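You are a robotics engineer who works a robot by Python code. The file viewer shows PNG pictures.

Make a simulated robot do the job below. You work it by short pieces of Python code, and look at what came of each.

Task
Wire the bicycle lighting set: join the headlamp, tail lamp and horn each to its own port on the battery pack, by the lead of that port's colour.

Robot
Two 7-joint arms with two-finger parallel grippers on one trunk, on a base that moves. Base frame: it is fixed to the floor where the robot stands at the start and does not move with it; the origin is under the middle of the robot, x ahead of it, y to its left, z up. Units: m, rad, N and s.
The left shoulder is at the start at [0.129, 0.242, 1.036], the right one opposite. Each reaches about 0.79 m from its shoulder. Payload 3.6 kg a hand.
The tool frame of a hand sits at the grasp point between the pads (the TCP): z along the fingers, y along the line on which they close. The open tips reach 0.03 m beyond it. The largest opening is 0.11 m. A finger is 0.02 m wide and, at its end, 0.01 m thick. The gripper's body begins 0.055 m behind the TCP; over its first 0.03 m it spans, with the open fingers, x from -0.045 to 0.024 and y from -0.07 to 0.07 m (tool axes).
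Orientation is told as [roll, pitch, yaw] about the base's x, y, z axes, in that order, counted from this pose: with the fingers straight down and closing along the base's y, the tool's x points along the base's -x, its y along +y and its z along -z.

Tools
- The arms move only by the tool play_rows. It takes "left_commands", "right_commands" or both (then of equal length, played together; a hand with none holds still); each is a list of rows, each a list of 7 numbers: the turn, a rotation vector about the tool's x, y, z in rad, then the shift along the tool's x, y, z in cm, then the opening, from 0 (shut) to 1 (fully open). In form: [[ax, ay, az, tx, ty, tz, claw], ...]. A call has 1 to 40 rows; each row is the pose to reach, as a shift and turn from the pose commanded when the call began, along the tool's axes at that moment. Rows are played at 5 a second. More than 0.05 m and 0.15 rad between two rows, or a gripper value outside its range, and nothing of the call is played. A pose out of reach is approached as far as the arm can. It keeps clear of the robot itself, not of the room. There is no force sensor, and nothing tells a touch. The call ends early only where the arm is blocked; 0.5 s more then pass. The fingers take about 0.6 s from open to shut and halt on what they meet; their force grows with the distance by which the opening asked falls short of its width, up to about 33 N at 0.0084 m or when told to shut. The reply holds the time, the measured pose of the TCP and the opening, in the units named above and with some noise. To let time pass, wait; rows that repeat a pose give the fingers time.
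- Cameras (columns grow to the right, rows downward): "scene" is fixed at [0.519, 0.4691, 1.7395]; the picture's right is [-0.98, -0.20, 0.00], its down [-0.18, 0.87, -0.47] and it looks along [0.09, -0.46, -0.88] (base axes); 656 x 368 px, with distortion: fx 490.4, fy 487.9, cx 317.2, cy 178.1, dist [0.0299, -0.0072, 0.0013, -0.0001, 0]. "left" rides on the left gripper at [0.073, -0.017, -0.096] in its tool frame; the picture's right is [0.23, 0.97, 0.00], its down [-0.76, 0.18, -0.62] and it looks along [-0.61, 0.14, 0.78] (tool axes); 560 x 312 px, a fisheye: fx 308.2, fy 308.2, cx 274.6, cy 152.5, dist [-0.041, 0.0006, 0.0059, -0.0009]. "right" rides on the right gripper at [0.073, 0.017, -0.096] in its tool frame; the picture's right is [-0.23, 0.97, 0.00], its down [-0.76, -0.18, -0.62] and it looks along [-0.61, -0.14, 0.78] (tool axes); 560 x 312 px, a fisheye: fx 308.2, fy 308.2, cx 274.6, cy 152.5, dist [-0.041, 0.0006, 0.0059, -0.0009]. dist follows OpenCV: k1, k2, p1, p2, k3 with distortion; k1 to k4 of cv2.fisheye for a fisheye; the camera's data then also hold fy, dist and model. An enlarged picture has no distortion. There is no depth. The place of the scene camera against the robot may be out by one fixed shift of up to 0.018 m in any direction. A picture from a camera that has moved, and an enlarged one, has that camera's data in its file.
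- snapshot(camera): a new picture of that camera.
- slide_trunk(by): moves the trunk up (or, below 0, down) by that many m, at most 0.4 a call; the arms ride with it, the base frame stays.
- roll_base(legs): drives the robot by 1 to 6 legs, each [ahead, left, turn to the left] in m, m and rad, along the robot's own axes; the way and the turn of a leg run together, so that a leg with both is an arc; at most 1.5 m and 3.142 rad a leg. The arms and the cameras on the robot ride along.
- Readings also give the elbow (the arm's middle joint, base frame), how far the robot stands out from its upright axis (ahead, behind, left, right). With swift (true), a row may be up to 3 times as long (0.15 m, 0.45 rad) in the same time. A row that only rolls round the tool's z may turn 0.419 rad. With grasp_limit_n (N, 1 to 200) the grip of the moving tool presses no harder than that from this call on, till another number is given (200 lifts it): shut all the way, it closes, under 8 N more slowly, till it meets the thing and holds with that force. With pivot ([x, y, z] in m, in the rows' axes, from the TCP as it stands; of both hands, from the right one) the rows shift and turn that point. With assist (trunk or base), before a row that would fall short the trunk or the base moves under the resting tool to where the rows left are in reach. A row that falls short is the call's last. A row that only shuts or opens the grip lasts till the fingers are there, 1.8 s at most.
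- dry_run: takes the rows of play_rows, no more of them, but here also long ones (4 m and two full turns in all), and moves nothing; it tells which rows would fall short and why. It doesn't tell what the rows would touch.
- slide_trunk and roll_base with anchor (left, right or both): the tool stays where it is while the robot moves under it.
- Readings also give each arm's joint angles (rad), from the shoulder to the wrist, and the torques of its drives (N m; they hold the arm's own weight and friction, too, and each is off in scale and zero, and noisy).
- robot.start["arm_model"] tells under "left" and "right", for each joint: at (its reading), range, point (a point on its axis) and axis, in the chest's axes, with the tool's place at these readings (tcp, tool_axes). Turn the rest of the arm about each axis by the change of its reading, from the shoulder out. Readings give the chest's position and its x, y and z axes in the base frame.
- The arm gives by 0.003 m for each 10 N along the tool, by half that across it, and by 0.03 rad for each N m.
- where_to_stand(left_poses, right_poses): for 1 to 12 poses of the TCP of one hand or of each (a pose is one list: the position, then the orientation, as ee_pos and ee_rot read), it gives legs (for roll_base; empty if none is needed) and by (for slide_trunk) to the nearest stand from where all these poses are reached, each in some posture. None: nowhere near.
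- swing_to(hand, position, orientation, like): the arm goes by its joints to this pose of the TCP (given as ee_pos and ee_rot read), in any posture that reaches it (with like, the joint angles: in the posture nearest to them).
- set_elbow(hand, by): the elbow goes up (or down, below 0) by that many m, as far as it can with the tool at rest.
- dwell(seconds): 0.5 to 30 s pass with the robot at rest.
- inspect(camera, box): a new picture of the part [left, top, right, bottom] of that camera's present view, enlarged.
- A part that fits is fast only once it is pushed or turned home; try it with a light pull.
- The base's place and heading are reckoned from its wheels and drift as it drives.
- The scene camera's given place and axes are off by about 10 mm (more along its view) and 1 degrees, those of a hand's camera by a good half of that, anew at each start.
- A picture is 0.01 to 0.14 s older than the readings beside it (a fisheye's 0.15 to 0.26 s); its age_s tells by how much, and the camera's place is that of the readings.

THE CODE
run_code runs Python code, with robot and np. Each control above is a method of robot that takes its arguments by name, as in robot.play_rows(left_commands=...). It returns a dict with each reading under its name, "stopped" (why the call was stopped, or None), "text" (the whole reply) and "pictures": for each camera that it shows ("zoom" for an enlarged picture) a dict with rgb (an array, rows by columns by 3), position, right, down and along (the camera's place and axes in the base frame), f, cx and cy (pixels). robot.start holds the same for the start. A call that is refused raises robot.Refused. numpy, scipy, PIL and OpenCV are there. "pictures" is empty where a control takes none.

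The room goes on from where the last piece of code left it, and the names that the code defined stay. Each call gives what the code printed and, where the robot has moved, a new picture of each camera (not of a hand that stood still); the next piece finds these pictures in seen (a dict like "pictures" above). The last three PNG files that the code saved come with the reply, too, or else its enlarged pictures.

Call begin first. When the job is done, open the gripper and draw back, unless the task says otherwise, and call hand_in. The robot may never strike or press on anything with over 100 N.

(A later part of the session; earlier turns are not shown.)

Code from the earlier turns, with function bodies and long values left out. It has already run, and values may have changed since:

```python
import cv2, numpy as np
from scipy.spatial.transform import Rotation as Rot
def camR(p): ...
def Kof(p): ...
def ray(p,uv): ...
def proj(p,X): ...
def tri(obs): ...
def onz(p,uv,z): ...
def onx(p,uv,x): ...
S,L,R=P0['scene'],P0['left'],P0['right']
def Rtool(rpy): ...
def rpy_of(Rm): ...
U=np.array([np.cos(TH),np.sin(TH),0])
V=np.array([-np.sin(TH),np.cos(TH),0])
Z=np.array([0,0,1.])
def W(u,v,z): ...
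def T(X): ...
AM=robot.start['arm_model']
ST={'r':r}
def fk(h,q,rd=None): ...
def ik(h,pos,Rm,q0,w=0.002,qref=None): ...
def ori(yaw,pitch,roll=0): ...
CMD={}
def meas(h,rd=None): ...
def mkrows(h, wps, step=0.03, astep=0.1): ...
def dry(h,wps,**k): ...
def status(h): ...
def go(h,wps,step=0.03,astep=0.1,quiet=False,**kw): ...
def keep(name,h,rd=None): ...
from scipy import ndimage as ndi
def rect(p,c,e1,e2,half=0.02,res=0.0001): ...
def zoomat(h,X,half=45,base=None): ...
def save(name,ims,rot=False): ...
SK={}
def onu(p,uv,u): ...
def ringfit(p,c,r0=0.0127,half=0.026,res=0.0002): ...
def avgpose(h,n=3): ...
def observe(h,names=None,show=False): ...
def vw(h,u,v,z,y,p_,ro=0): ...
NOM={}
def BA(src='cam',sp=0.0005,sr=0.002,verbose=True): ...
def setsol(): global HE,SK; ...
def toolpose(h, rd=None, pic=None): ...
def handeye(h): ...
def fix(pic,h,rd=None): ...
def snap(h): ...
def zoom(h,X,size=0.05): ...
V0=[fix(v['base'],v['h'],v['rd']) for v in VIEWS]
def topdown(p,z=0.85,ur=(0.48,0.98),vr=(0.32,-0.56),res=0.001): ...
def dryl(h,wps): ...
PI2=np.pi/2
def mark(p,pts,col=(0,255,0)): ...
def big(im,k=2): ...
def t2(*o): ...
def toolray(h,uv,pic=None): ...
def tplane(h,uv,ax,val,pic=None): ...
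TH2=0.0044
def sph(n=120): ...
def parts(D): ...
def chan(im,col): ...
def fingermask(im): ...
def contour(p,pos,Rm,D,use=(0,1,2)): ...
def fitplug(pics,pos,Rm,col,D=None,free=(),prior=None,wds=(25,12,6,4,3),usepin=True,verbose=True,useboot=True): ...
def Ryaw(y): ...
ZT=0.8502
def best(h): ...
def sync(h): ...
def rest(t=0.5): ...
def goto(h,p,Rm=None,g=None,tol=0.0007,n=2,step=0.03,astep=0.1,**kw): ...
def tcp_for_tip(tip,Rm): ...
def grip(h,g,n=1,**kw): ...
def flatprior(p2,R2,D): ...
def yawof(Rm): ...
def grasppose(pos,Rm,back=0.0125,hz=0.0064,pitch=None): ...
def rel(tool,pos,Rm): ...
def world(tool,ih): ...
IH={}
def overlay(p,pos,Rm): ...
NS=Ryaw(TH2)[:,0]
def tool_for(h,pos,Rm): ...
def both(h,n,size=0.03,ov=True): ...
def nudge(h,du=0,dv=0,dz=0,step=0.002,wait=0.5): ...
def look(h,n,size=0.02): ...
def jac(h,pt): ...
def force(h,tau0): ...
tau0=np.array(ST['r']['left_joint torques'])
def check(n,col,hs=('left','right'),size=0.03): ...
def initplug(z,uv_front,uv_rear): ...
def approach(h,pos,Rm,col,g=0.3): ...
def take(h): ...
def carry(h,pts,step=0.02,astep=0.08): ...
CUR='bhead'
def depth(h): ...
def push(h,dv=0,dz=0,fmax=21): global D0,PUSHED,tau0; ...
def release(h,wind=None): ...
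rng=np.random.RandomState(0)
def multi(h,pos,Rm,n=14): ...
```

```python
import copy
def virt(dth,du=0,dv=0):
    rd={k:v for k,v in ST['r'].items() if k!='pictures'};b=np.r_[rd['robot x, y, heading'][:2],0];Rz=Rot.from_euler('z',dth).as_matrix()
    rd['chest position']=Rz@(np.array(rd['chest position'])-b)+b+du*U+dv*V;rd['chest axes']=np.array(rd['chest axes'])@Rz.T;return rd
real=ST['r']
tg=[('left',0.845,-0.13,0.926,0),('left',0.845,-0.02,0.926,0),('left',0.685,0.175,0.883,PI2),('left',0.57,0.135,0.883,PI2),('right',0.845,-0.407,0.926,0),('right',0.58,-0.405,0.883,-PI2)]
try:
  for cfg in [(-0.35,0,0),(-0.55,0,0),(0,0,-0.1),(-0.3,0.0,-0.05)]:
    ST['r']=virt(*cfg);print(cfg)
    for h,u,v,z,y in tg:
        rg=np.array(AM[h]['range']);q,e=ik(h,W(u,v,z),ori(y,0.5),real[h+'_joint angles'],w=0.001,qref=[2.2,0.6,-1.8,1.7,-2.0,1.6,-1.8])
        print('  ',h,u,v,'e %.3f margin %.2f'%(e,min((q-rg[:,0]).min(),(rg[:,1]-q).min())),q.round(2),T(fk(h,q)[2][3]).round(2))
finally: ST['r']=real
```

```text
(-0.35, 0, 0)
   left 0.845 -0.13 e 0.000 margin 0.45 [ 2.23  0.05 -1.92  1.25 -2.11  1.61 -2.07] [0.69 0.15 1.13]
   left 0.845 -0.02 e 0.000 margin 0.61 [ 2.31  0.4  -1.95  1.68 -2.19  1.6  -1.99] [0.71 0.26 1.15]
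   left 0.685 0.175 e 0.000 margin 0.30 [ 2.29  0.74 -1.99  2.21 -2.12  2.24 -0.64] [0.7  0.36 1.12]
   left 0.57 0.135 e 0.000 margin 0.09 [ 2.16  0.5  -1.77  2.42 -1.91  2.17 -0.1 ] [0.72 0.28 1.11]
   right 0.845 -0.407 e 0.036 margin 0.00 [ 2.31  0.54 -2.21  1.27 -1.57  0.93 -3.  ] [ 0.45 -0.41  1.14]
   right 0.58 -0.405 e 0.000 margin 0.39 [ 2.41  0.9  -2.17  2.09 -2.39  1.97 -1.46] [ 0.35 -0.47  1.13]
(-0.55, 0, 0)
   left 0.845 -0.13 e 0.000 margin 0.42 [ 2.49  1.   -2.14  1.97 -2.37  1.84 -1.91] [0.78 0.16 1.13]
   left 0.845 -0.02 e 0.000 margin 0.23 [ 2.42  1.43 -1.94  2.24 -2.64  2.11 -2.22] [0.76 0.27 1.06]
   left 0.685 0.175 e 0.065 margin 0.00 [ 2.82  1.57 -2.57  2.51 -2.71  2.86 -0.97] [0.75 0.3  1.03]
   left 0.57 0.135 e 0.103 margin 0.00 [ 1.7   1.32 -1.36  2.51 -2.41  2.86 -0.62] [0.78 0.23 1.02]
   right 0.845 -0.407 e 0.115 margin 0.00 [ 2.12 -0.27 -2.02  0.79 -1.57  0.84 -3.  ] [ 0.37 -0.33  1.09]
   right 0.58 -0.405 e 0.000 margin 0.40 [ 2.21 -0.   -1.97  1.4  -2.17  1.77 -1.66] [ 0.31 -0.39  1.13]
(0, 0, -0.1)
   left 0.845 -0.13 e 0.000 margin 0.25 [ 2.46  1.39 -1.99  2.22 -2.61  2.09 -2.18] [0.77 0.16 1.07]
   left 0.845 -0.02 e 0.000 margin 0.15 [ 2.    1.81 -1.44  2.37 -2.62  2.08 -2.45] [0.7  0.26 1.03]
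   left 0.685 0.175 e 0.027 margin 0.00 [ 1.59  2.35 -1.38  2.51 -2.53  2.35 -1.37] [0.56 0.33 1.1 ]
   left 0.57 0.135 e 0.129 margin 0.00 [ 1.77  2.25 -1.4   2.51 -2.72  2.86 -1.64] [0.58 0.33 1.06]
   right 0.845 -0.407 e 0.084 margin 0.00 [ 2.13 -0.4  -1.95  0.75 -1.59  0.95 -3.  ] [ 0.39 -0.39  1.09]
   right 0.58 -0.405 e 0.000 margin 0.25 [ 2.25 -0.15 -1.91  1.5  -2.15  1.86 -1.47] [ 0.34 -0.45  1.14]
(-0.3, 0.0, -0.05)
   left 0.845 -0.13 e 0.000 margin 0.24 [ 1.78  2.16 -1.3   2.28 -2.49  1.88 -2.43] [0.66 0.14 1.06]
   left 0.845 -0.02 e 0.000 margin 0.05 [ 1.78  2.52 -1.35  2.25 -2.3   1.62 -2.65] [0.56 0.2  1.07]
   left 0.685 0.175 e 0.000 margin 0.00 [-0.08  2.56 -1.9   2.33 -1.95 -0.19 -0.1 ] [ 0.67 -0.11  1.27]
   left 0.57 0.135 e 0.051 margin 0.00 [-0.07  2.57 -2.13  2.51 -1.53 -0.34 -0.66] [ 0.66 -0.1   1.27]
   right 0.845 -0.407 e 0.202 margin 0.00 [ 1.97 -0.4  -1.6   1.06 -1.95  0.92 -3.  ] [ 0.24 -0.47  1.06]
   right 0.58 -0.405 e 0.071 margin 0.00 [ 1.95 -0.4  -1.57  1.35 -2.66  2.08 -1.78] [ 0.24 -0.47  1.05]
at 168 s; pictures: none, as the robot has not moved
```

```python
real=ST['r']
def virt(dth,du=0,dv=0,dz=0):
    rd={k:v for k,v in real.items() if k!='pictures'};b=np.r_[rd['robot x, y, heading'][:2],0];Rz=Rot.from_euler('z',dth).as_matrix()
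    rd['chest position']=Rz@(np.array(rd['chest position'])-b)+b+du*U+dv*V+dz*Z;rd['chest axes']=np.array(rd['chest axes'])@Rz.T;return rd
def test(h,u,v,z,y,pitch=0.5,roll=0,q0=None):
    rg=np.array(AM[h]['range']);Rm=Rot.from_rotvec(U*roll).as_matrix()@ori(y,pitch);tip=W(u,v,z)+0.03*ori(y,0.5)[:,2]
    q,e=ik(h,tip-0.03*Rm[:,2],Rm,real[h+'_joint angles'] if q0 is None else q0,w=0.001,qref=[2.2,0.6,-1.8,1.7,-2.0,1.6,-1.8] if q0 is None else q0)
    print('  ',h,u,v,'p',pitch,'r',roll,'e %.3f margin %.2f'%(e,min((q-rg[:,0]).min(),(rg[:,1]-q).min())),q.round(2),T(fk(h,q)[2][3]).round(2));return q
try:
  for cfg in [(0,0,0),(-0.25,0,0),(-0.25,0.05,0),(-0.25,0.05,-0.04),(0,0.05,-0.04),(0,0,0,0.08),(0,0,0,-0.08)]:
    ST['r']=virt(*cfg);print(cfg)
    for p_,ro in [(0.5,0),(0.4,0),(0.7,0),(0.5,-0.3),(0.5,0.3)]: test('right',0.845,-0.407,0.926,0,p_,ro)
    test('left',0.845,-0.13,0.926,0)
  ST['r']=real
  print('other family')
  for q5,q7 in [(0,0),(-1,2),(1,-2),(1,2),(-1,-2),(2.5,0)]: test('right',0.845,-0.407,0.926,0,q0=[2.3,1.0,-1.9,1.6,q5,-1.2,q7])
finally: ST['r']=real
```

```text
(0, 0, 0)
   right 0.845 -0.407 p 0.5 r 0 e 0.024 margin 0.00 [ 2.72  1.11 -2.57  1.58 -1.73  1.01 -3.  ] [ 0.46 -0.43  1.13]
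   right 0.845 -0.407 p 0.4 r 0 e 0.038 margin 0.00 [ 2.7   1.05 -2.57  1.55 -1.71  1.09 -3.  ] [ 0.48 -0.42  1.14]
   right 0.845 -0.407 p 0.7 r 0 e 0.000 margin 0.00 [ 2.66  1.28 -2.43  1.65 -1.86  0.92 -3.  ] [ 0.43 -0.46  1.1 ]
   right 0.845 -0.407 p 0.5 r -0.3 e 0.000 margin 0.00 [ 2.61  1.08 -2.42  1.62 -2.09  1.23 -3.  ] [ 0.48 -0.43  1.13]
   right 0.845 -0.407 p 0.5 r 0.3 e 0.055 margin 0.00 [ 2.65  1.23 -2.44  1.58 -1.57  0.98 -3.  ] [ 0.44 -0.45  1.1 ]
   left 0.845 -0.13 p 0.5 r 0 e 0.037 margin 0.00 [ 2.01 -0.4  -1.57  0.83 -2.43  1.66 -2.38] [0.62 0.17 1.07]
(-0.25, 0, 0)
   right 0.845 -0.407 p 0.5 r 0 e 0.029 margin 0.00 [ 2.4   0.69 -2.3   1.37 -1.57  0.93 -3.  ] [ 0.46 -0.42  1.14]
   right 0.845 -0.407 p 0.4 r 0 e 0.046 margin 0.00 [ 2.4   0.65 -2.31  1.35 -1.57  1.01 -3.  ] [ 0.46 -0.41  1.15]
   right 0.845 -0.407 p 0.7 r 0 e 0.000 margin 0.00 [ 2.27  0.84 -2.09  1.42 -1.74  0.85 -3.  ] [ 0.43 -0.45  1.11]
   right 0.845 -0.407 p 0.5 r -0.3 e 0.000 margin 0.00 [ 2.4   0.59 -2.32  1.35 -1.82  1.05 -3.  ] [ 0.48 -0.4   1.15]
   right 0.845 -0.407 p 0.5 r 0.3 e 0.058 margin 0.00 [ 2.21  0.85 -1.97  1.38 -1.57  0.99 -3.  ] [ 0.44 -0.45  1.1 ]
   left 0.845 -0.13 p 0.5 r 0 e 0.000 margin 0.27 [ 2.2  -0.13 -1.9   1.06 -2.08  1.59 -2.17] [0.67 0.14 1.12]
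(-0.25, 0.05, 0)
   right 0.845 -0.407 p 0.5 r 0 e 0.014 margin 0.00 [ 2.52  0.8  -2.39  1.54 -1.57  0.93 -3.  ] [ 0.47 -0.44  1.16]
   right 0.845 -0.407 p 0.4 r 0 e 0.030 margin 0.00 [ 2.51  0.75 -2.38  1.52 -1.57  1.02 -3.  ] [ 0.48 -0.43  1.16]
   right 0.845 -0.407 p 0.7 r 0 e 0.000 margin 0.04 [ 2.16  1.04 -1.85  1.66 -1.99  1.02 -2.96] [ 0.44 -0.48  1.08]
   right 0.845 -0.407 p 0.5 r -0.3 e 0.000 margin 0.02 [ 2.33  0.82 -2.07  1.61 -2.14  1.28 -2.98] [ 0.48 -0.44  1.12]
   right 0.845 -0.407 p 0.5 r 0.3 e 0.046 margin 0.00 [ 2.29  0.97 -2.04  1.54 -1.57  1.   -3.  ] [ 0.45 -0.47  1.1 ]
   left 0.845 -0.13 p 0.5 r 0 e 0.000 margin 0.30 [ 2.25 -0.1  -1.89  1.28 -2.11  1.63 -2.  ] [0.71 0.15 1.14]
(-0.25, 0.05, -0.04)
   right 0.845 -0.407 p 0.5 r 0 e 0.000 margin 0.00 [ 2.31  0.85 -2.02  1.57 -1.83  1.17 -3.  ] [ 0.48 -0.49  1.12]
   right 0.845 -0.407 p 0.4 r 0 e 0.012 margin 0.00 [ 2.48  0.71 -2.32  1.52 -1.57  1.07 -3.  ] [ 0.49 -0.46  1.16]
   right 0.845 -0.407 p 0.7 r 0 e 0.000 margin 0.20 [ 2.19  0.99 -1.89  1.74 -2.08  1.03 -2.8 ] [ 0.45 -0.51  1.09]
   right 0.845 -0.407 p 0.5 r -0.3 e 0.000 margin 0.14 [ 2.35  0.76 -2.08  1.67 -2.17  1.32 -2.87] [ 0.5  -0.47  1.13]
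   right 0.845 -0.407 p 0.5 r 0.3 e 0.025 margin 0.00 [ 2.26  0.94 -1.98  1.56 -1.57  1.04 -3.  ] [ 0.46 -0.5   1.1 ]
   left 0.845 -0.13 p 0.5 r 0 e 0.000 margin 0.43 [ 2.28  0.03 -1.89  1.46 -2.13  1.63 -1.95] [0.73 0.15 1.15]
(0, 0.05, -0.04)
   right 0.845 -0.407 p 0.5 r 0 e 0.000 margin 0.00 [ 2.8   1.26 -2.49  1.8  -1.89  1.21 -3.  ] [ 0.48 -0.49  1.11]
   right 0.845 -0.407 p 0.4 r 0 e 0.011 margin 0.00 [ 2.81  1.15 -2.57  1.75 -1.8   1.23 -3.  ] [ 0.5  -0.48  1.13]
   right 0.845 -0.407 p 0.7 r 0 e 0.000 margin 0.09 [ 2.23  1.48 -1.84  1.95 -2.19  1.19 -2.91] [ 0.45 -0.51  1.05]
   right 0.845 -0.407 p 0.5 r -0.3 e 0.000 margin 0.02 [ 2.45  1.26 -2.1   1.91 -2.39  1.54 -2.98] [ 0.5  -0.49  1.09]
   right 0.845 -0.407 p 0.5 r 0.3 e 0.026 margin 0.00 [ 2.85  1.33 -2.57  1.76 -1.62  1.07 -3.  ] [ 0.46 -0.5   1.1 ]
   left 0.845 -0.13 p 0.5 r 0 e 0.000 margin 0.03 [ 2.22 -0.37 -1.83  1.03 -2.06  1.57 -2.18] [0.66 0.14 1.12]
(0, 0, 0, 0.08)
   right 0.845 -0.407 p 0.5 r 0 e 0.008 margin 0.00 [ 2.52  1.1  -2.57  1.53 -1.67  0.82 -3.  ] [ 0.48 -0.43  1.19]
   right 0.845 -0.407 p 0.4 r 0 e 0.022 margin 0.00 [ 2.51  1.05 -2.57  1.5  -1.65  0.91 -3.  ] [ 0.49 -0.42  1.2 ]
   right 0.845 -0.407 p 0.7 r 0 e 0.000 margin 0.08 [ 2.07  1.34 -1.95  1.65 -2.04  0.83 -2.92] [ 0.44 -0.46  1.12]
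   right 0.845 -0.407 p 0.5 r -0.3 e 0.000 margin 0.10 [ 2.24  1.15 -2.15  1.63 -2.3   1.18 -2.9 ] [ 0.49 -0.44  1.15]
   right 0.845 -0.407 p 0.5 r 0.3 e 0.048 margin 0.00 [ 2.37  1.25 -2.32  1.55 -1.57  0.82 -3.  ] [ 0.46 -0.45  1.15]
   left 0.845 -0.13 p 0.5 r 0 e 0.036 margin 0.00 [ 1.82 -0.4  -1.57  0.84 -2.59  1.59 -2.32] [0.62 0.17 1.1 ]
(0, 0, 0, -0.08)
   right 0.845 -0.407 p 0.5 r 0 e 0.044 margin 0.00 [ 2.87  1.06 -2.57  1.59 -1.73  1.16 -3.  ] [ 0.45 -0.43  1.08]
   right 0.845 -0.407 p 0.4 r 0 e 0.059 margin 0.00 [ 2.85  1.01 -2.57  1.56 -1.71  1.22 -3.  ] [ 0.46 -0.42  1.09]
   right 0.845 -0.407 p 0.7 r 0 e 0.016 margin 0.00 [ 2.92  1.19 -2.57  1.65 -1.8   1.03 -3.  ] [ 0.43 -0.45  1.06]
   right 0.845 -0.407 p 0.5 r -0.3 e 0.021 margin 0.00 [ 2.84  0.97 -2.57  1.62 -1.98  1.26 -3.  ] [ 0.47 -0.41  1.1 ]
   right 0.845 -0.407 p 0.5 r 0.3 e 0.067 margin 0.00 [ 2.82  1.19 -2.45  1.56 -1.57  1.14 -3.  ] [ 0.44 -0.44  1.05]
   left 0.845 -0.13 p 0.5 r 0 e 0.044 margin 0.00 [ 2.2  -0.4  -1.57  0.79 -2.27  1.71 -2.47] [0.6  0.17 1.04]
other family
   right 0.845 -0.407 p 0.5 r 0 e 0.000 margin 0.75 [ 2.2   1.23 -1.81  1.48  1.93 -1.36  0.65] [ 0.47 -0.45  1.07]
   right 0.845 -0.407 p 0.5 r 0 e 0.000 margin 0.91 [ 2.05  1.24 -1.62  1.48  1.9  -1.43  0.67] [ 0.47 -0.45  1.06]
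   right 0.845 -0.407 p 0.5 r 0 e 0.024 margin 0.00 [ 2.72  1.11 -2.57  1.58 -1.73  1.01 -3.  ] [ 0.46 -0.43  1.13]
   right 0.845 -0.407 p 0.5 r 0 e 0.000 margin 0.79 [ 2.17  1.23 -1.78  1.48  1.93 -1.38  0.65] [ 0.47 -0.45  1.07]
   right 0.845 -0.407 p 0.5 r 0 e 0.024 margin 0.00 [ 2.72  1.11 -2.57  1.58 -1.73  1.01 -3.  ] [ 0.46 -0.43  1.13]
   right 0.845 -0.407 p 0.5 r 0 e 0.000 margin 0.48 [ 2.4   1.2  -2.08  1.48  1.98 -1.27  0.61] [ 0.47 -0.44  1.09]
at 168 s; pictures: none, as the robot has not moved
```

```python
qB=[2.2,1.0,-1.8,1.6,1.9,-1.4,0.65]
for a_ in [(0.685,0.175,0.883,PI2),(0.70,0.05,0.93,0.8),(0.845,-0.13,0.926,0),(0.65,-0.24,0.883,-PI2),(0.845,-0.275,0.926,0),(0.58,-0.405,0.883,-PI2),(0.58,-0.405,0.883,-1.2),(0.7,-0.39,0.93,-0.8),(0.845,-0.407,0.926,0)]:
    q=test('right',*a_,q0=qB)
print('A')
for a_ in [(0.65,-0.24,0.883,-PI2),(0.845,-0.275,0.926,0),(0.845,-0.13,0.926,0),(0.58,-0.405,0.883,-PI2)]: test('right',*a_)
Rf=fix(R,'right',robot.start)
for uv in [(186,0),(200,27),(214,52)]: print('wall',T(onz(Rf,uv,0)))
for uv in [(28,74),(60,135),(97,190)]: print('table edge',T(onz(fix(seen['right'],'right') if 0 else V0[1],uv,ZT)))
pr=snap('right');save('a',big(pr['rgb']))
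```

```text
right 0.685 0.175 p 0.5 r 0 e 0.000 margin 0.63 [ 1.95  0.23 -1.61  1.78  1.98 -1.22  0.32] [ 0.65 -0.2   1.06]
   right 0.7 0.05 p 0.5 r 0 e 0.000 margin 0.35 [ 2.24  0.55 -1.73  2.16  1.81 -1.28  1.24] [ 0.61 -0.3   1.13]
   right 0.845 -0.13 p 0.5 r 0 e 0.000 margin 0.68 [ 2.25  0.76 -1.88  1.81  1.79 -1.43  1.51] [ 0.57 -0.36  1.12]
   right 0.65 -0.24 p 0.5 r 0 e 0.052 margin 0.00 [ 2.75  0.74 -2.57  2.12  2.29 -1.67  3.  ] [ 0.52 -0.36  1.21]
   right 0.845 -0.275 p 0.5 r 0 e 0.000 margin 0.72 [ 2.23  1.08 -1.85  1.74  1.82 -1.4   1.1 ] [ 0.51 -0.42  1.09]
   right 0.58 -0.405 p 0.5 r 0 e 0.000 margin 0.00 [ 0.84  1.77 -0.57  2.36  2.04 -2.17  3.  ] [ 0.34 -0.47  1.09]
   right 0.58 -0.405 p 0.5 r 0 e 0.000 margin 0.06 [ 1.94  1.79 -1.56  2.45  1.89 -2.18  2.56] [ 0.3  -0.47  1.03]
   right 0.7 -0.39 p 0.5 r 0 e 0.000 margin 0.38 [ 2.31  1.5  -1.81  2.13  1.87 -2.01  2.05] [ 0.39 -0.47  1.05]
   right 0.845 -0.407 p 0.5 r 0 e 0.000 margin 0.76 [ 2.19  1.23 -1.8   1.48  1.93 -1.37  0.65] [ 0.47 -0.45  1.07]
A
   right 0.65 -0.24 p 0.5 r 0 e 0.000 margin 0.25 [ 2.43  0.93 -2.15  2.26 -2.33  2.17 -1.11] [ 0.53 -0.4   1.13]
   right 0.845 -0.275 p 0.5 r 0 e 0.000 margin 0.19 [ 2.3   1.07 -1.94  1.74 -2.08  1.35 -2.81] [ 0.5  -0.42  1.1 ]
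   right 0.845 -0.13 p 0.5 r 0 e 0.000 margin 0.58 [ 2.29  0.74 -1.94  1.81 -2.14  1.39 -2.43] [ 0.57 -0.35  1.13]
   right 0.58 -0.405 p 0.5 r 0 e 0.000 margin 0.00 [ 1.69  1.67 -1.33  2.36 -2.86  2.44 -1.89] [ 0.34 -0.48  1.04]
wall [ 0.2967 -0.5651  0.    ]
wall [ 0.4384 -0.5645  0.    ]
wall [ 0.5738 -0.5599  0.    ]
table edge [ 0.6982 -0.3979  0.8502]
table edge [ 0.8169 -0.4551  0.8502]
table edge [ 1.0044 -0.5413  0.8502]
at 168 s; pictures: a.png
```

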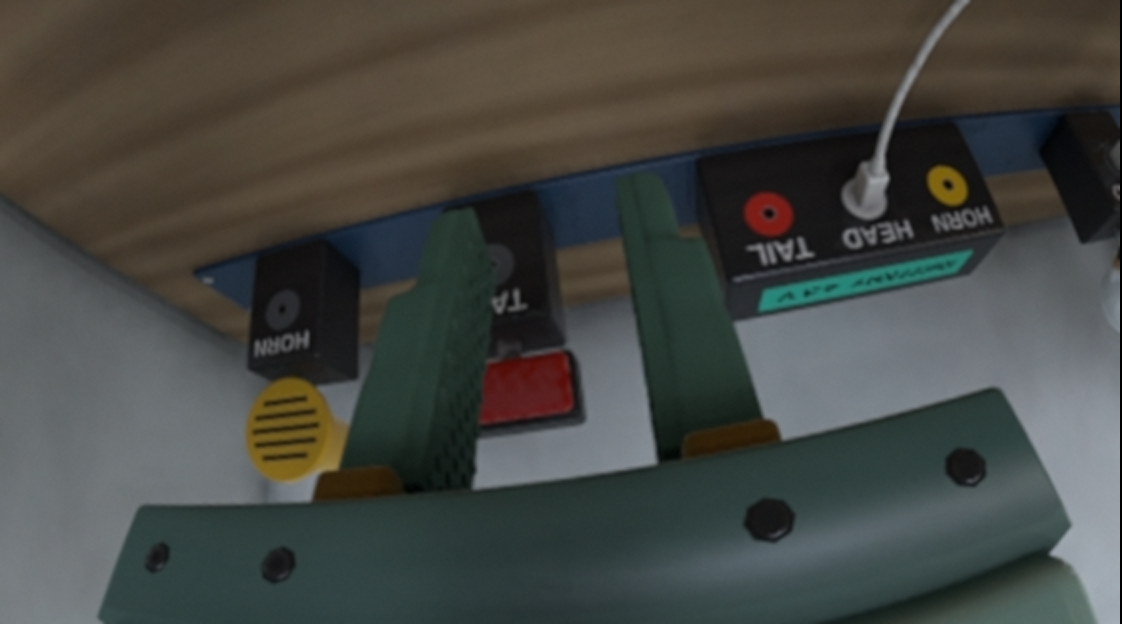

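```python
sync('left');go('left',[(W(0.62,0.38,1.10),ori(0.3,0.4),None)])
sync('right');go('right',[(W(0.74,-0.14,1.12),ori(0,0.5),None)]);rest()
qA=np.array(ST['r']['right_joint angles'])
def simswing(h,q1,q2):
    for s in np.linspace(0,1,9):
        p,Rm,pts=fk(h,q1+(q2-q1)*s);print(T(p).round(2),'tip',T(p+0.03*Rm[:,2]).round(2),'cam',T(p+Rm@NOM[h][0]).round(2))
q2,e=ik('right',W(0.74,-0.14,1.12),ori(0,0.5),np.r_[qA[:4],1.9,-1.5,1.3],w=0.001);print(q2,e)
simswing('right',qA,q2)
```

```text
left t 170.1 uvz [0.622  0.3807 1.0971] err mm [ 2.   0.7 -2.9] rot err [ 0.001 -0.006 -0.004] w 0.0329 q [ 2.79  1.17 -1.63  2.23 -2.1   2.38 -2.68] elb [0.43 0.6  1.15] stop None
right t 171.6 uvz [ 0.737  -0.1422  1.1232] err mm [-3.  -2.2  3.2] rot err [-0.004 -0.001 -0.005] w 0.031 q [ 2.72  0.84 -1.76  1.9  -1.96  1.9  -2.71] elb [ 0.5  -0.37  1.2 ] stop None
[ 2.8489  0.8095 -1.9429  1.9009  2.4034 -1.7456  1.5509] 3.8084797563562077e-06
[ 0.74 -0.14  1.12] tip [ 0.75 -0.14  1.1 ] cam [ 0.63 -0.12  1.17]
[ 0.71 -0.06  1.13] tip [ 0.72 -0.04  1.11] cam [ 0.62 -0.06  1.2 ]
[0.68 0.01 1.18] tip [0.69 0.04 1.16] cam [ 0.62 -0.02  1.28]
[0.69 0.04 1.26] tip [0.69 0.07 1.25] cam [ 0.67 -0.03  1.35]
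[0.73 0.03 1.32] tip [0.74 0.06 1.32] cam [ 0.73 -0.08  1.36]
[ 0.79 -0.02  1.32] tip [0.81 0.   1.33] cam [ 0.77 -0.13  1.3 ]
[ 0.82 -0.07  1.26] tip [ 0.85 -0.06  1.26] cam [ 0.75 -0.15  1.22]
[ 0.8  -0.11  1.18] tip [ 0.83 -0.11  1.17] cam [ 0.69 -0.14  1.17]
[ 0.74 -0.14  1.12] tip [ 0.75 -0.14  1.09] cam [ 0.63 -0.12  1.17]
at 172 s; pictures: scene, right, left
```

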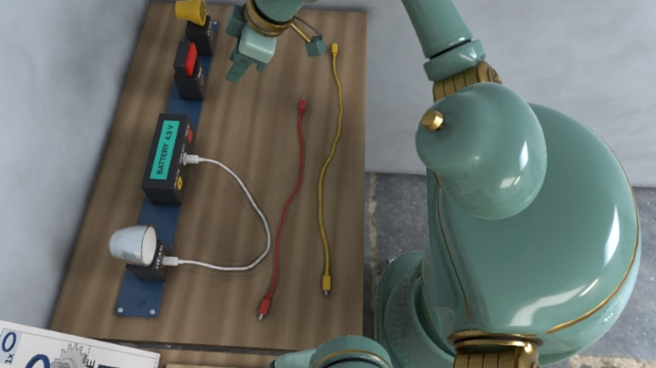

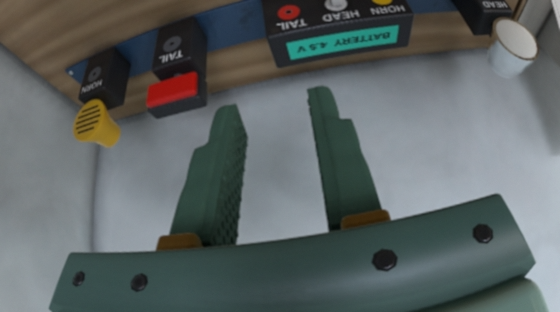

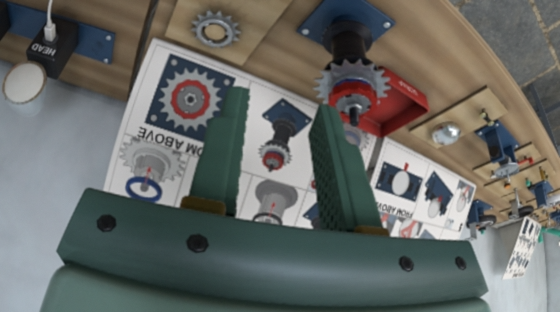

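```python
def swing(h,p,Rm,like):
    rd=robot.swing_to(hand=h,position=[float(x) for x in p],orientation=[float(x) for x in rpy_of(Rm)],like=[float(x) for x in like]);ST['r']=rd;CMD[h]=(p,Rm);status(h);rest();sync(h);return rd
pT,RT=W(0.73,0.02,1.13),ori(0.6,0.5)
q2,e=ik('right',pT,RT,np.r_[2.4,0.5,-1.7,1.7,2.0,-1.4,1.2],w=0.001);print(q2,e)
simswing('right',qA,q2)
try: swing('right',pT,RT,q2)
except robot.Refused as ex: print('refused',ex)
```

```text
[ 2.6095  0.5267 -1.6223  1.7613  2.4287 -1.6292  1.1742] 3.095667996935456e-06
[ 0.74 -0.14  1.12] tip [ 0.75 -0.14  1.1 ] cam [ 0.63 -0.12  1.17]
[ 0.71 -0.04  1.13] tip [ 0.72 -0.03  1.11] cam [ 0.61 -0.05  1.2 ]
[0.67 0.04 1.18] tip [0.68 0.06 1.17] cam [ 0.61 -0.    1.28]
[0.67 0.09 1.26] tip [0.67 0.12 1.26] cam [0.65 0.01 1.35]
[0.7  0.09 1.33] tip [0.71 0.12 1.33] cam [ 0.72 -0.02  1.37]
[0.76 0.08 1.33] tip [0.78 0.1  1.34] cam [ 0.77 -0.04  1.32]
[0.8  0.06 1.28] tip [0.83 0.07 1.27] cam [ 0.76 -0.05  1.24]
[0.79 0.04 1.2 ] tip [0.81 0.05 1.18] cam [ 0.7  -0.04  1.18]
[0.73 0.02 1.13] tip [0.74 0.03 1.1 ] cam [ 0.63 -0.03  1.18]
right t 177.4 uvz [0.7298 0.0196 1.1289] err mm [-0.2 -0.4 -1.1] rot err [-0.004  0.003  0.   ] w 0.031 q [ 2.61  0.52 -1.62  1.76  2.43 -1.64  1.18] elb [ 0.55 -0.29  1.23] stop None
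at 178 s; pictures: scene, right
```

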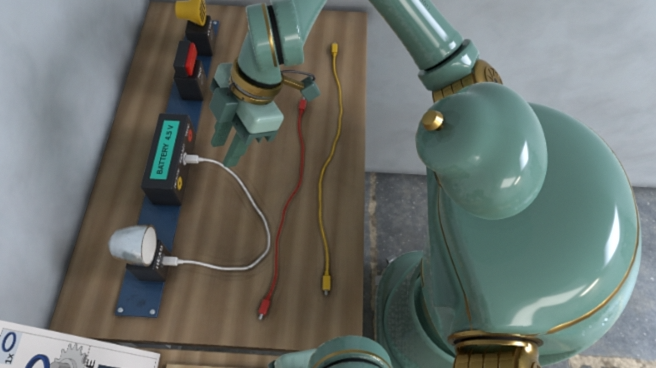

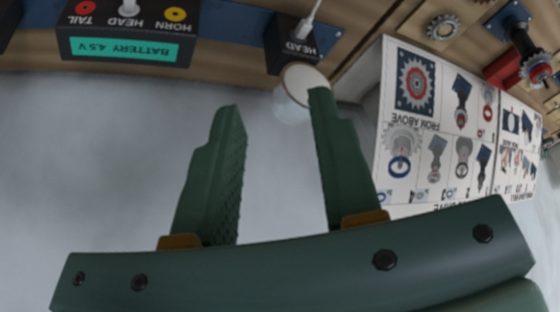

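```python
def sc(uv,z=0.857): return onz(S,uv,z)+W(-0.002,0.002,0)
RL=sc((264.5,305));print(T(RL))
go('right',[(W(0.68,0.10,1.03),ori(1.3,0.3),0.3),(W(0.68,0.17,0.98),ori(1.45,0.2),0.3)]);rest()
zA=zoom('right',RL,0.04)
go('right',[(W(0.68,0.16,0.94),ori(1.45,0.5),0.3)]);rest()
zB=zoom('right',RL,0.04)
def autoinit(z,col,yaw_hint):
    c=chan(z['rgb'],col);thr={'red':60,'yellow':85,'white':130}[col]
    m=c>thr;k=int(z['f']*0.0045/np.linalg.norm(onz(z,(280,280),ZT+0.007)-z['position']))
    m=cv2.morphologyEx(m.astype(np.uint8),cv2.MORPH_OPEN,cv2.getStructuringElement(cv2.MORPH_ELLIPSE,(2*k+1,2*k+1)))
    lab,n=ndi.label(m);i=1+np.argmax(ndi.sum(m,lab,range(1,n+1)));ys,xs=np.nonzero(lab==i)
    P=np.array([onz(z,(x,y),ZT+0.0075) for x,y in zip(xs[::40],ys[::40])]);c0=P.mean(0)
    d=np.linalg.svd(P-c0)[2][0];d=d if d@Ryaw(yaw_hint)[:,0]>0 else -d
    y=np.arctan2(d@V,d@U);p=c0+0.0135*d;p[2]=ZT+0.0065;return p,Ryaw(y)
pos,Rm=autoinit(zA,'red',PI2)
pos,Rm,_,vis=fitplug([zA,zB],pos,Rm,'red',prior=flatprior,wds=(25,15,8,4,3),usepin=False)
save('wr',vis)
```

```text
[0.6845 0.1902 0.857 ]
right t 180.5 uvz [0.6819 0.1713 0.978 ] err mm [ 1.9  1.3 -2. ] rot err [-0.    -0.002 -0.001] w 0.0331 q [ 2.23  0.06 -1.56  1.58  2.41 -1.68  0.59] elb [ 0.63 -0.15  1.15] stop None
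right t 182.5 uvz [0.6828 0.1614 0.9385] err mm [ 2.8  1.4 -1.5] rot err [ 0.002 -0.005 -0.   ] w 0.0331 q [ 2.    0.27 -1.48  1.85  2.03 -1.36  0.54] elb [ 0.64 -0.22  1.08] stop None
plug red uvz [0.6871 0.2092 0.8562] yaw,pitch,roll [ 1.309 -0.    -0.001] n [128, 115] med res 0.37 {}
at 183 s; pictures: scene, right, wr.png
```

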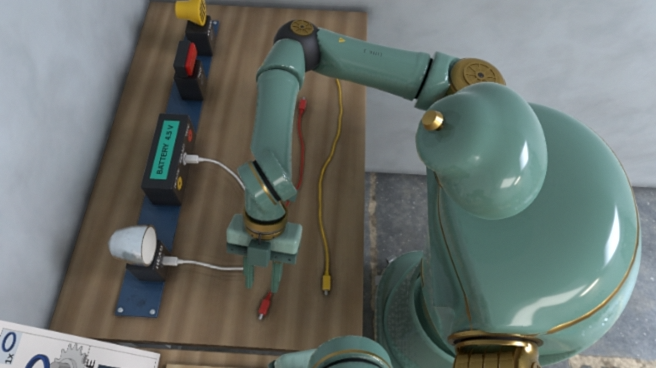

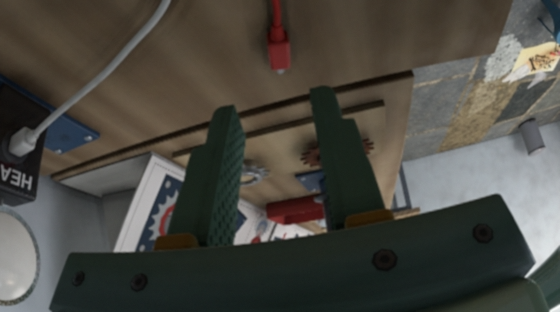

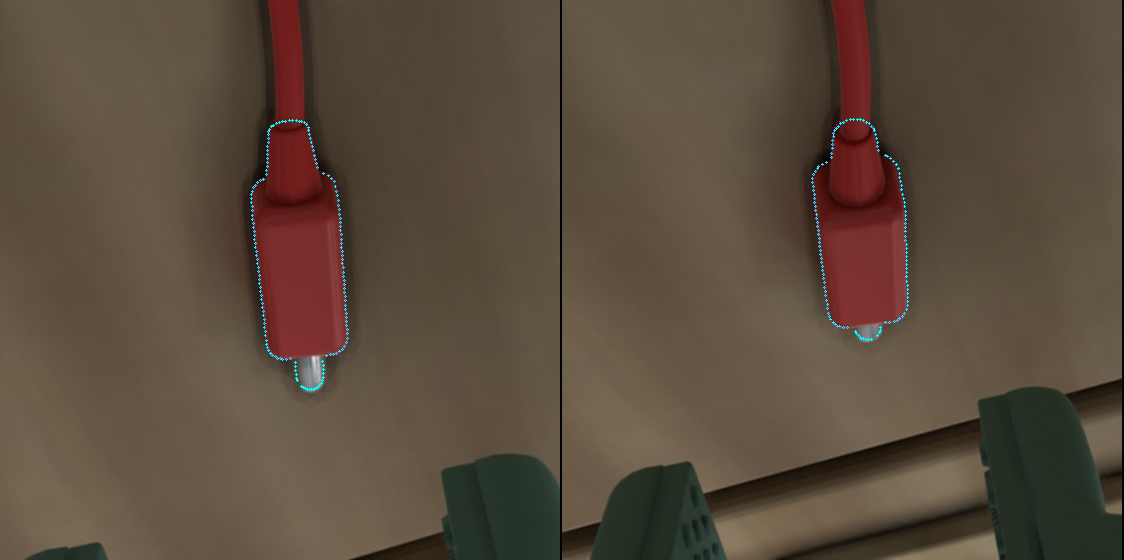

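```python
pos,Rm=approach('right',pos,Rm,'red')
```

```text
right at [0.6799 0.1839 0.9026] err [-0.2  0.6 -0.3] [-0.     0.     0.001] w 0.0331 q [ 1.97  0.2  -1.57  1.85  1.84 -1.3   0.75] elb [ 0.65 -0.19  1.07]
plug red uvz [0.6865 0.2104 0.8566] yaw,pitch,roll [ 1.313 -0.    -0.001] n [120] med res 0.29 {}
right at [0.6802 0.1839 0.8833] err [0.4 0.  0.3] [-0.001  0.     0.   ] w 0.0331 q [ 1.94  0.19 -1.59  1.85  1.79 -1.27  0.75] elb [ 0.65 -0.19  1.05]
plug red uvz [0.6874 0.2098 0.8566] yaw,pitch,roll [ 1.313 -0.    -0.001] n [114] med res 0.27 {}
in hand [-0.0109 -0.0003  0.0363] [ 3.1397 -0.499  -3.1414]
at 188 s; pictures: scene, right, appr.png
```

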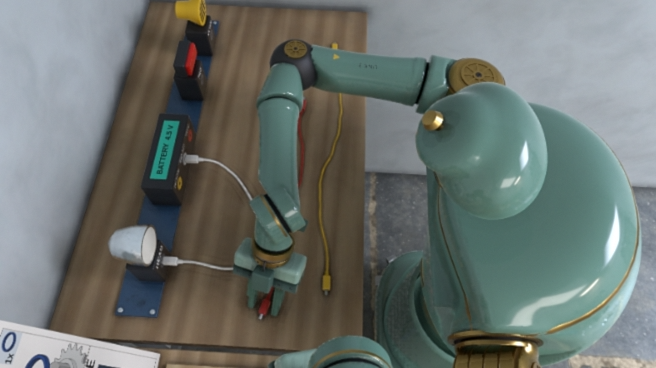

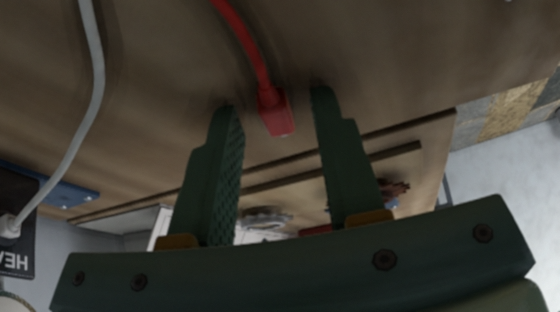

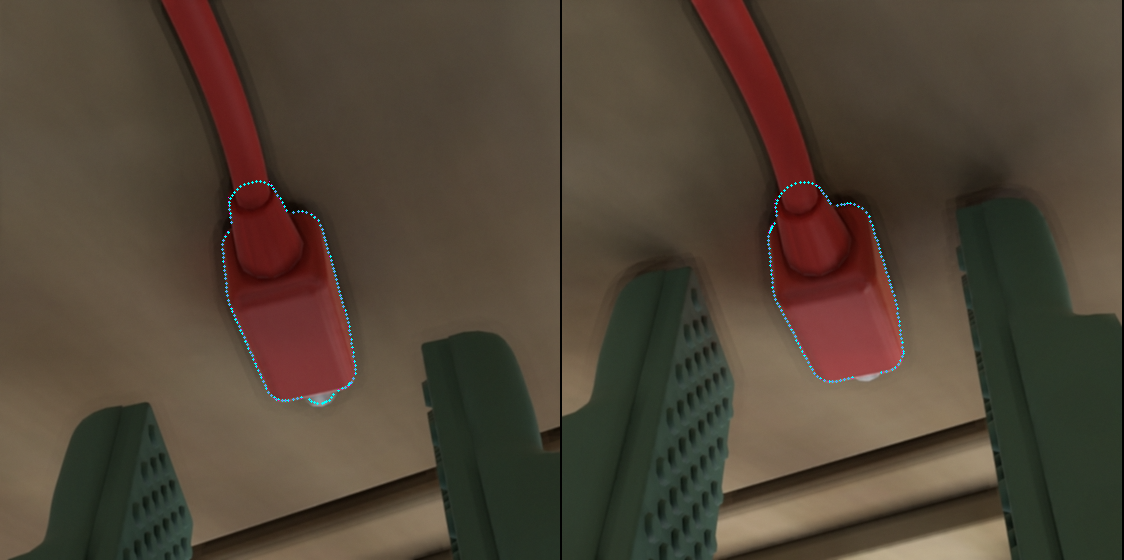

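```python
take('right')
carry('right',[(0.725,0.155,0.93,0.7),(0.76,0.04,0.935,0.15)])
```

```text
right width 0.0123
right width 0.012
right t 197.0 uvz [0.7326 0.0382 0.9582] err mm [-0.8  2.2 -3.4] rot err [ 0.002 -0.001 -0.   ] w 0.012 q [ 2.42  0.4  -1.84  2.04  1.92 -1.49  1.94] elb [ 0.6  -0.26  1.18] stop None
at 198 s; pictures: scene, right, held.png
```

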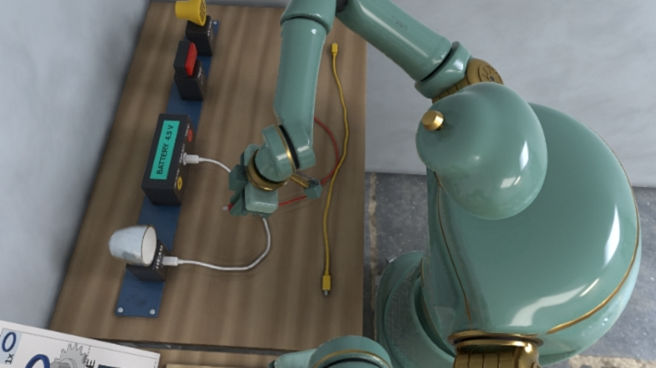

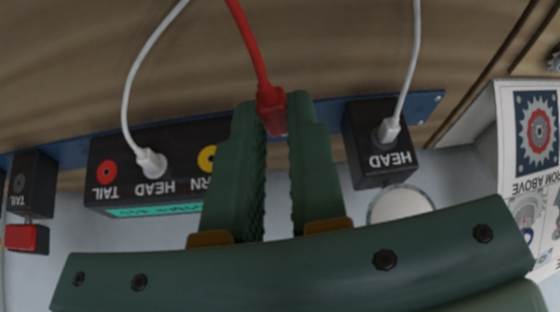

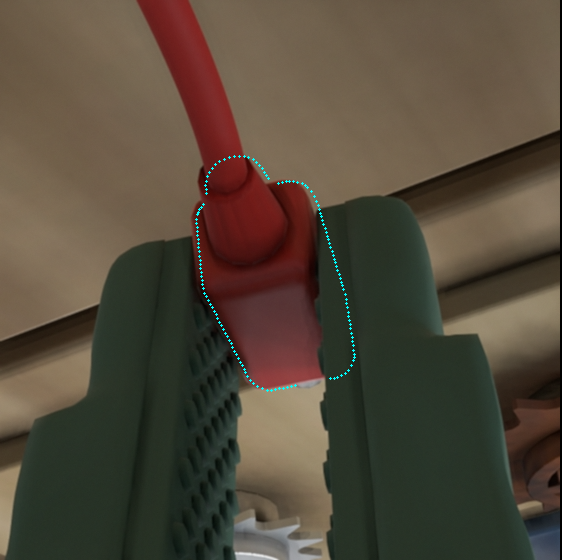

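```python
carry('right',[(0.82,0.03,0.96,0.05),(0.835,-0.05,0.97,0.0)])
print(T(sc((346,135),0.853)))
robot.inspect(camera='scene',box=[190,20,400,320])
```

```text
right t 199.8 uvz [ 0.8082 -0.0517  0.9987] err mm [ 0.1 -1.7  2.1] rot err [-0.002 -0.001  0.001] w 0.012 q [ 2.43  0.57 -1.85  1.83  2.01 -1.57  1.72] elb [ 0.58 -0.31  1.18] stop None
[ 0.55   -0.1823  0.853 ]
at 200 s; pictures: scene, right, 605_zoom.png
```

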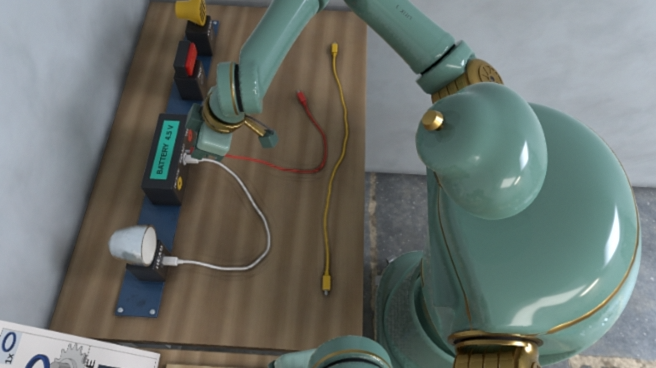

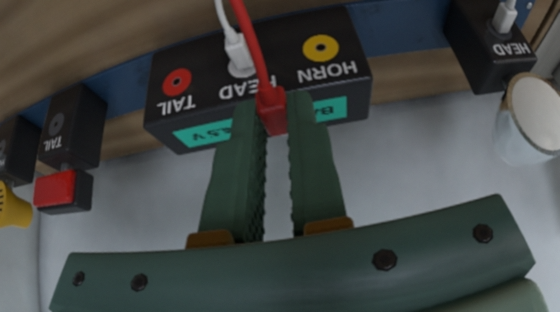

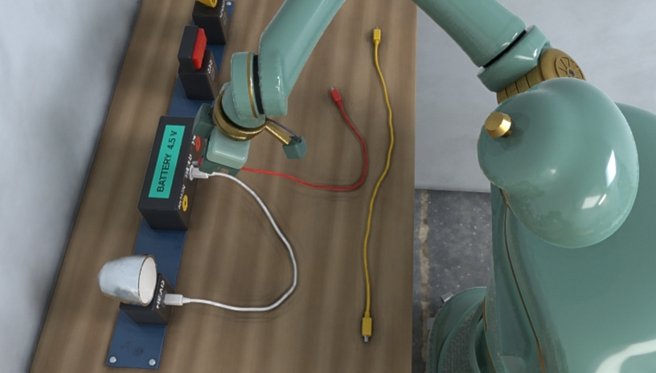

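```python
CUR='btail'
carry('right',[(0.838,-0.128,0.96,0.0),(0.838,-0.13,0.905,TH2)])
goto('right',*tool_for('right',SK[CUR]-0.022*NS,Ryaw(TH2)),step=0.015,n=1)
sync('left');go('left',[(W(0.70,0.2,1.04),ori(0,0.3),None),(W(0.79,0.09,0.995),ori(-0.45,0.25),0.3)]);rest()
sync('right');p,Rm=tool_for('right',SK[CUR]-0.013*NS,Ryaw(TH2))
go('right',[(p,Rm,None)],step=0.004);rest()
z1,z2=look('right',CUR)
```

```text
right t 202.1 uvz [ 0.8095 -0.1303  0.9287] err mm [-1.6 -0.2 -2.9] rot err [-0.002 -0.001 -0.005] w 0.012 q [ 2.29  0.82 -1.89  1.96  1.78 -1.48  1.61] elb [ 0.56 -0.37  1.12] stop None
right at [ 0.8183 -0.1301  0.9267] err [ 0.4 -0.2  0.3] [-0.001  0.     0.004] w 0.012 q [ 2.27  0.8  -1.88  1.92  1.78 -1.46  1.58] elb [ 0.56 -0.37  1.12]
left t 206.5 uvz [0.7896 0.0888 0.9958] err mm [-0.4 -1.2  0.8] rot err [-0.     0.006  0.008] w 0.0329 q [ 2.22  0.25 -1.58  1.48 -1.99  1.81 -2.9 ] elb [0.63 0.37 1.14] stop None
right t 207.8 uvz [ 0.8269 -0.1305  0.926 ] err mm [-0.  -0.6 -0.4] rot err [-0.     0.001  0.004] w 0.012 q [ 2.25  0.79 -1.88  1.88  1.78 -1.45  1.56] elb [ 0.57 -0.36  1.12] stop None
model: plug front rel. socket mm [-12.9   0.1   0.1] ypr [ 0.003  0.001 -0.001]
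at 208 s; pictures: scene, right, left, both.png
```

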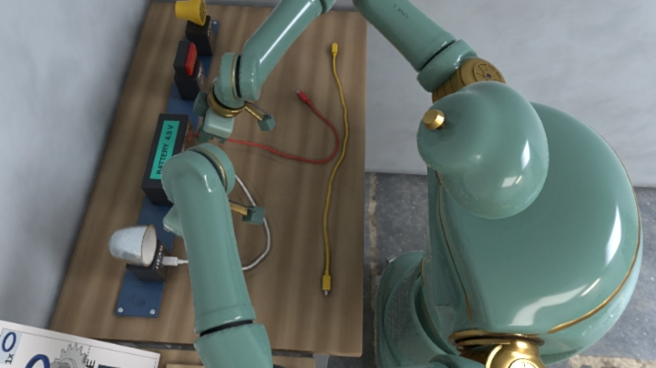

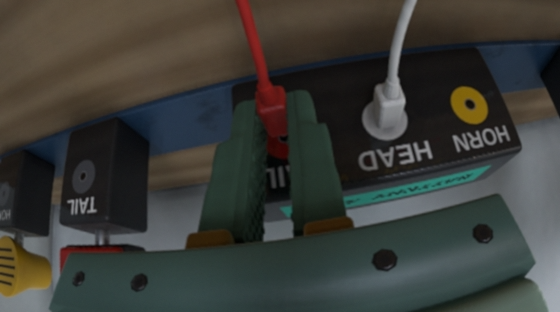

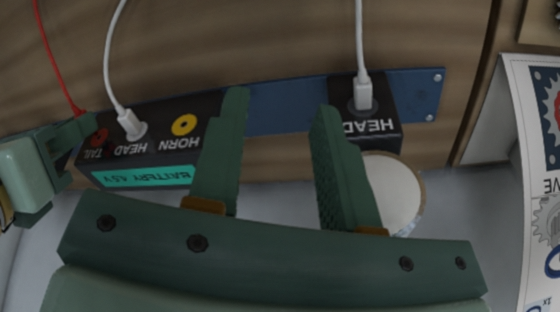

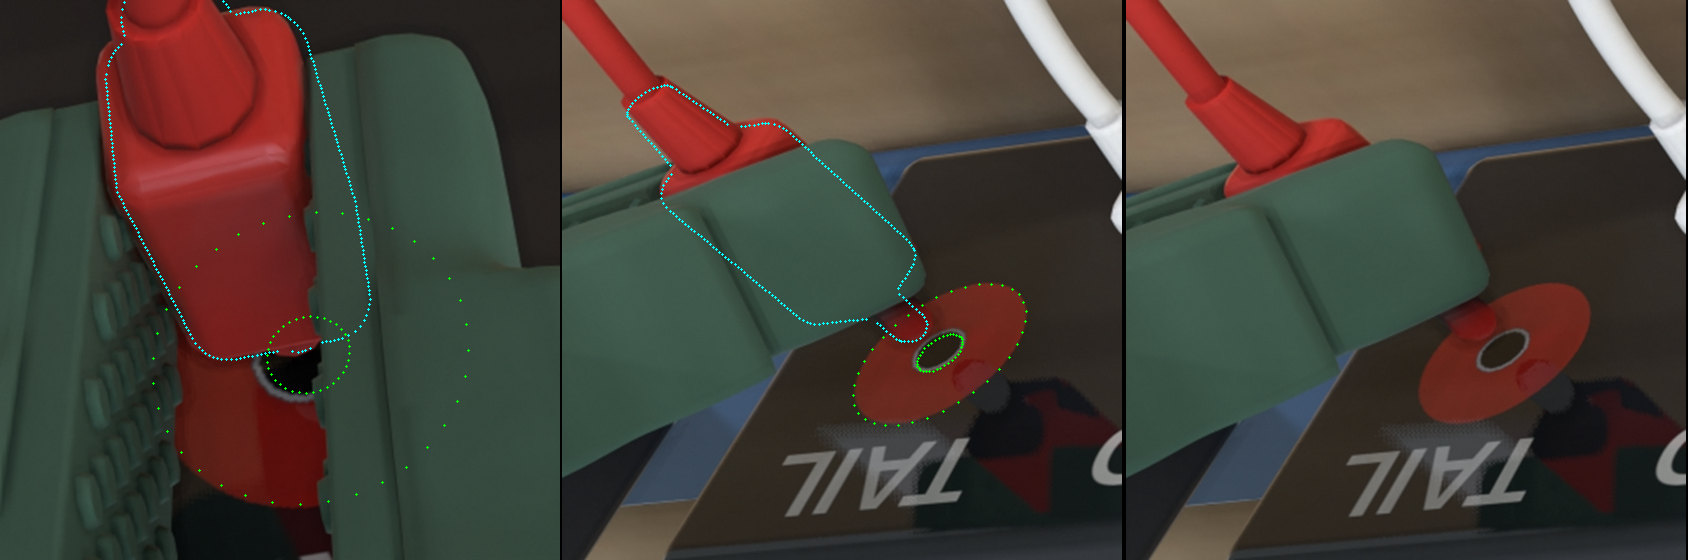

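```python
push('right',0,0.2)
z1,z2=look('right',CUR)
if depth('right')>-1.3 and release('right'): check(CUR,'red',hs=('right','left'))
```

```text
nudge 2.5 0 0.2 -> plug front [-10.    1.2   0. ] tau [16.37, -0.95, 7.25, -1.48, -0.37, -0.11, 0.02] w 0.012
  F [ 0.3 -0.2 -0.2]
nudge 2.5 0 0 -> plug front [-8.   1.   0.7] tau [17.14, -2.4, 8.09, -1.46, -0.56, 0.33, -0.01] w 0.012
  F [2.7 2.9 0.3]
nudge 2.5 0 0 -> plug front [-6.5  0.   0.8] tau [17.44, -2.48, 8.5, -1.84, -0.83, 0.44, -0.03] w 0.012
  F [3.6 3.1 1. ]
nudge 2.0 0 0 -> plug front [-5.9  0.6  0.9] tau [17.78, -2.78, 8.7, -2.18, -1.14, 0.53, -0.02] w 0.012
  F [5.4 3.7 1.1]
nudge 2.0 0 0 -> plug front [-4.7 -0.6  0.2] tau [18.62, -2.73, 9.13, -3.11, -1.69, 0.63, -0.03] w 0.012
  F [8.5 3.8 1.8]
nudge 2.0 0 0 -> plug front [-1.3 -0.7  1.4] tau [18.58, -1.87, 9.03, -3.24, -1.71, 0.4, 0.01] w 0.012
  F [7.1 1.9 2.5]
nudge 2.0 0 0 -> plug front [-0.7 -0.5  0.5] tau [18.72, -2.6, 9.33, -2.95, -1.6, 0.58, 0.0] w 0.012
  F [10.2  3.9  0.7]
nudge 2.0 0 0 -> plug front [-0.3 -0.6  0.6] tau [19.24, -1.97, 9.38, -4.12, -2.22, 0.44, -0.04] w 0.012
  F [12.7  2.7  1.4]
nudge 2.0 0 0 -> plug front [-0.6 -0.   0.4] tau [19.31, -1.7, 9.28, -5.25, -2.89, 0.58, -0.06] w 0.012
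  F [13.5  1.7  2.4]
nudge 2.0 0 0 -> plug front [-0.8 -0.2  0.3] tau [20.27, -1.96, 10.07, -6.57, -3.68, 0.76, -0.06] w 0.012
  F [21.   3.   1.7]
pushed 21.5 moved 12.098494866995281
model: plug front rel. socket mm [-0.8 -0.2  0.3] ypr [-0.002  0.017  0.004]
nudge -8.864952462505153 0 0 -> plug front [-0.2 -0.3  0.5] tau [16.27, -0.79, 7.52, -1.55, -0.7, 0.01, 0.01] w 0.012
  F [ 0.8 -0.2 -0.1]
nudge -1.2 0 0 -> plug front [0.4 1.4 0.2] tau [16.09, -1.98, 7.13, -0.3, 0.22, 0.06, 0.0] w 0.012
  F [-2.8  1.5 -0.1]
nudge -1.2 0 0 -> plug front [0.1 0.7 0. ] tau [15.72, -1.99, 7.07, 0.39, 0.61, 0.06, -0.01] w 0.012
  F [-4.8  1.6 -0.3]
nudge 1.8 0 0 -> plug front [0.3 1.1 0.1] tau [16.07, -0.91, 6.9, -0.59, 0.15, -0.19, 0.02] w 0.012
  F [-3.6 -0.6  0.3]
right width 0.0305
right t 225.5 uvz [ 0.7952 -0.1289  0.99  ] err mm [0.3 1.1 0.3] rot err [ 0.001 -0.003  0.001] w 0.0305 q [ 2.4   0.83 -1.84  1.96  1.96 -1.58  1.61] elb [ 0.54 -0.37  1.15] stop None
btail plug front rel socket [ 0.8 -0.2 -1.2] [ 0.009 -0.007  0.011]
at 226 s; pictures: scene, right, both.png, chk.png
```

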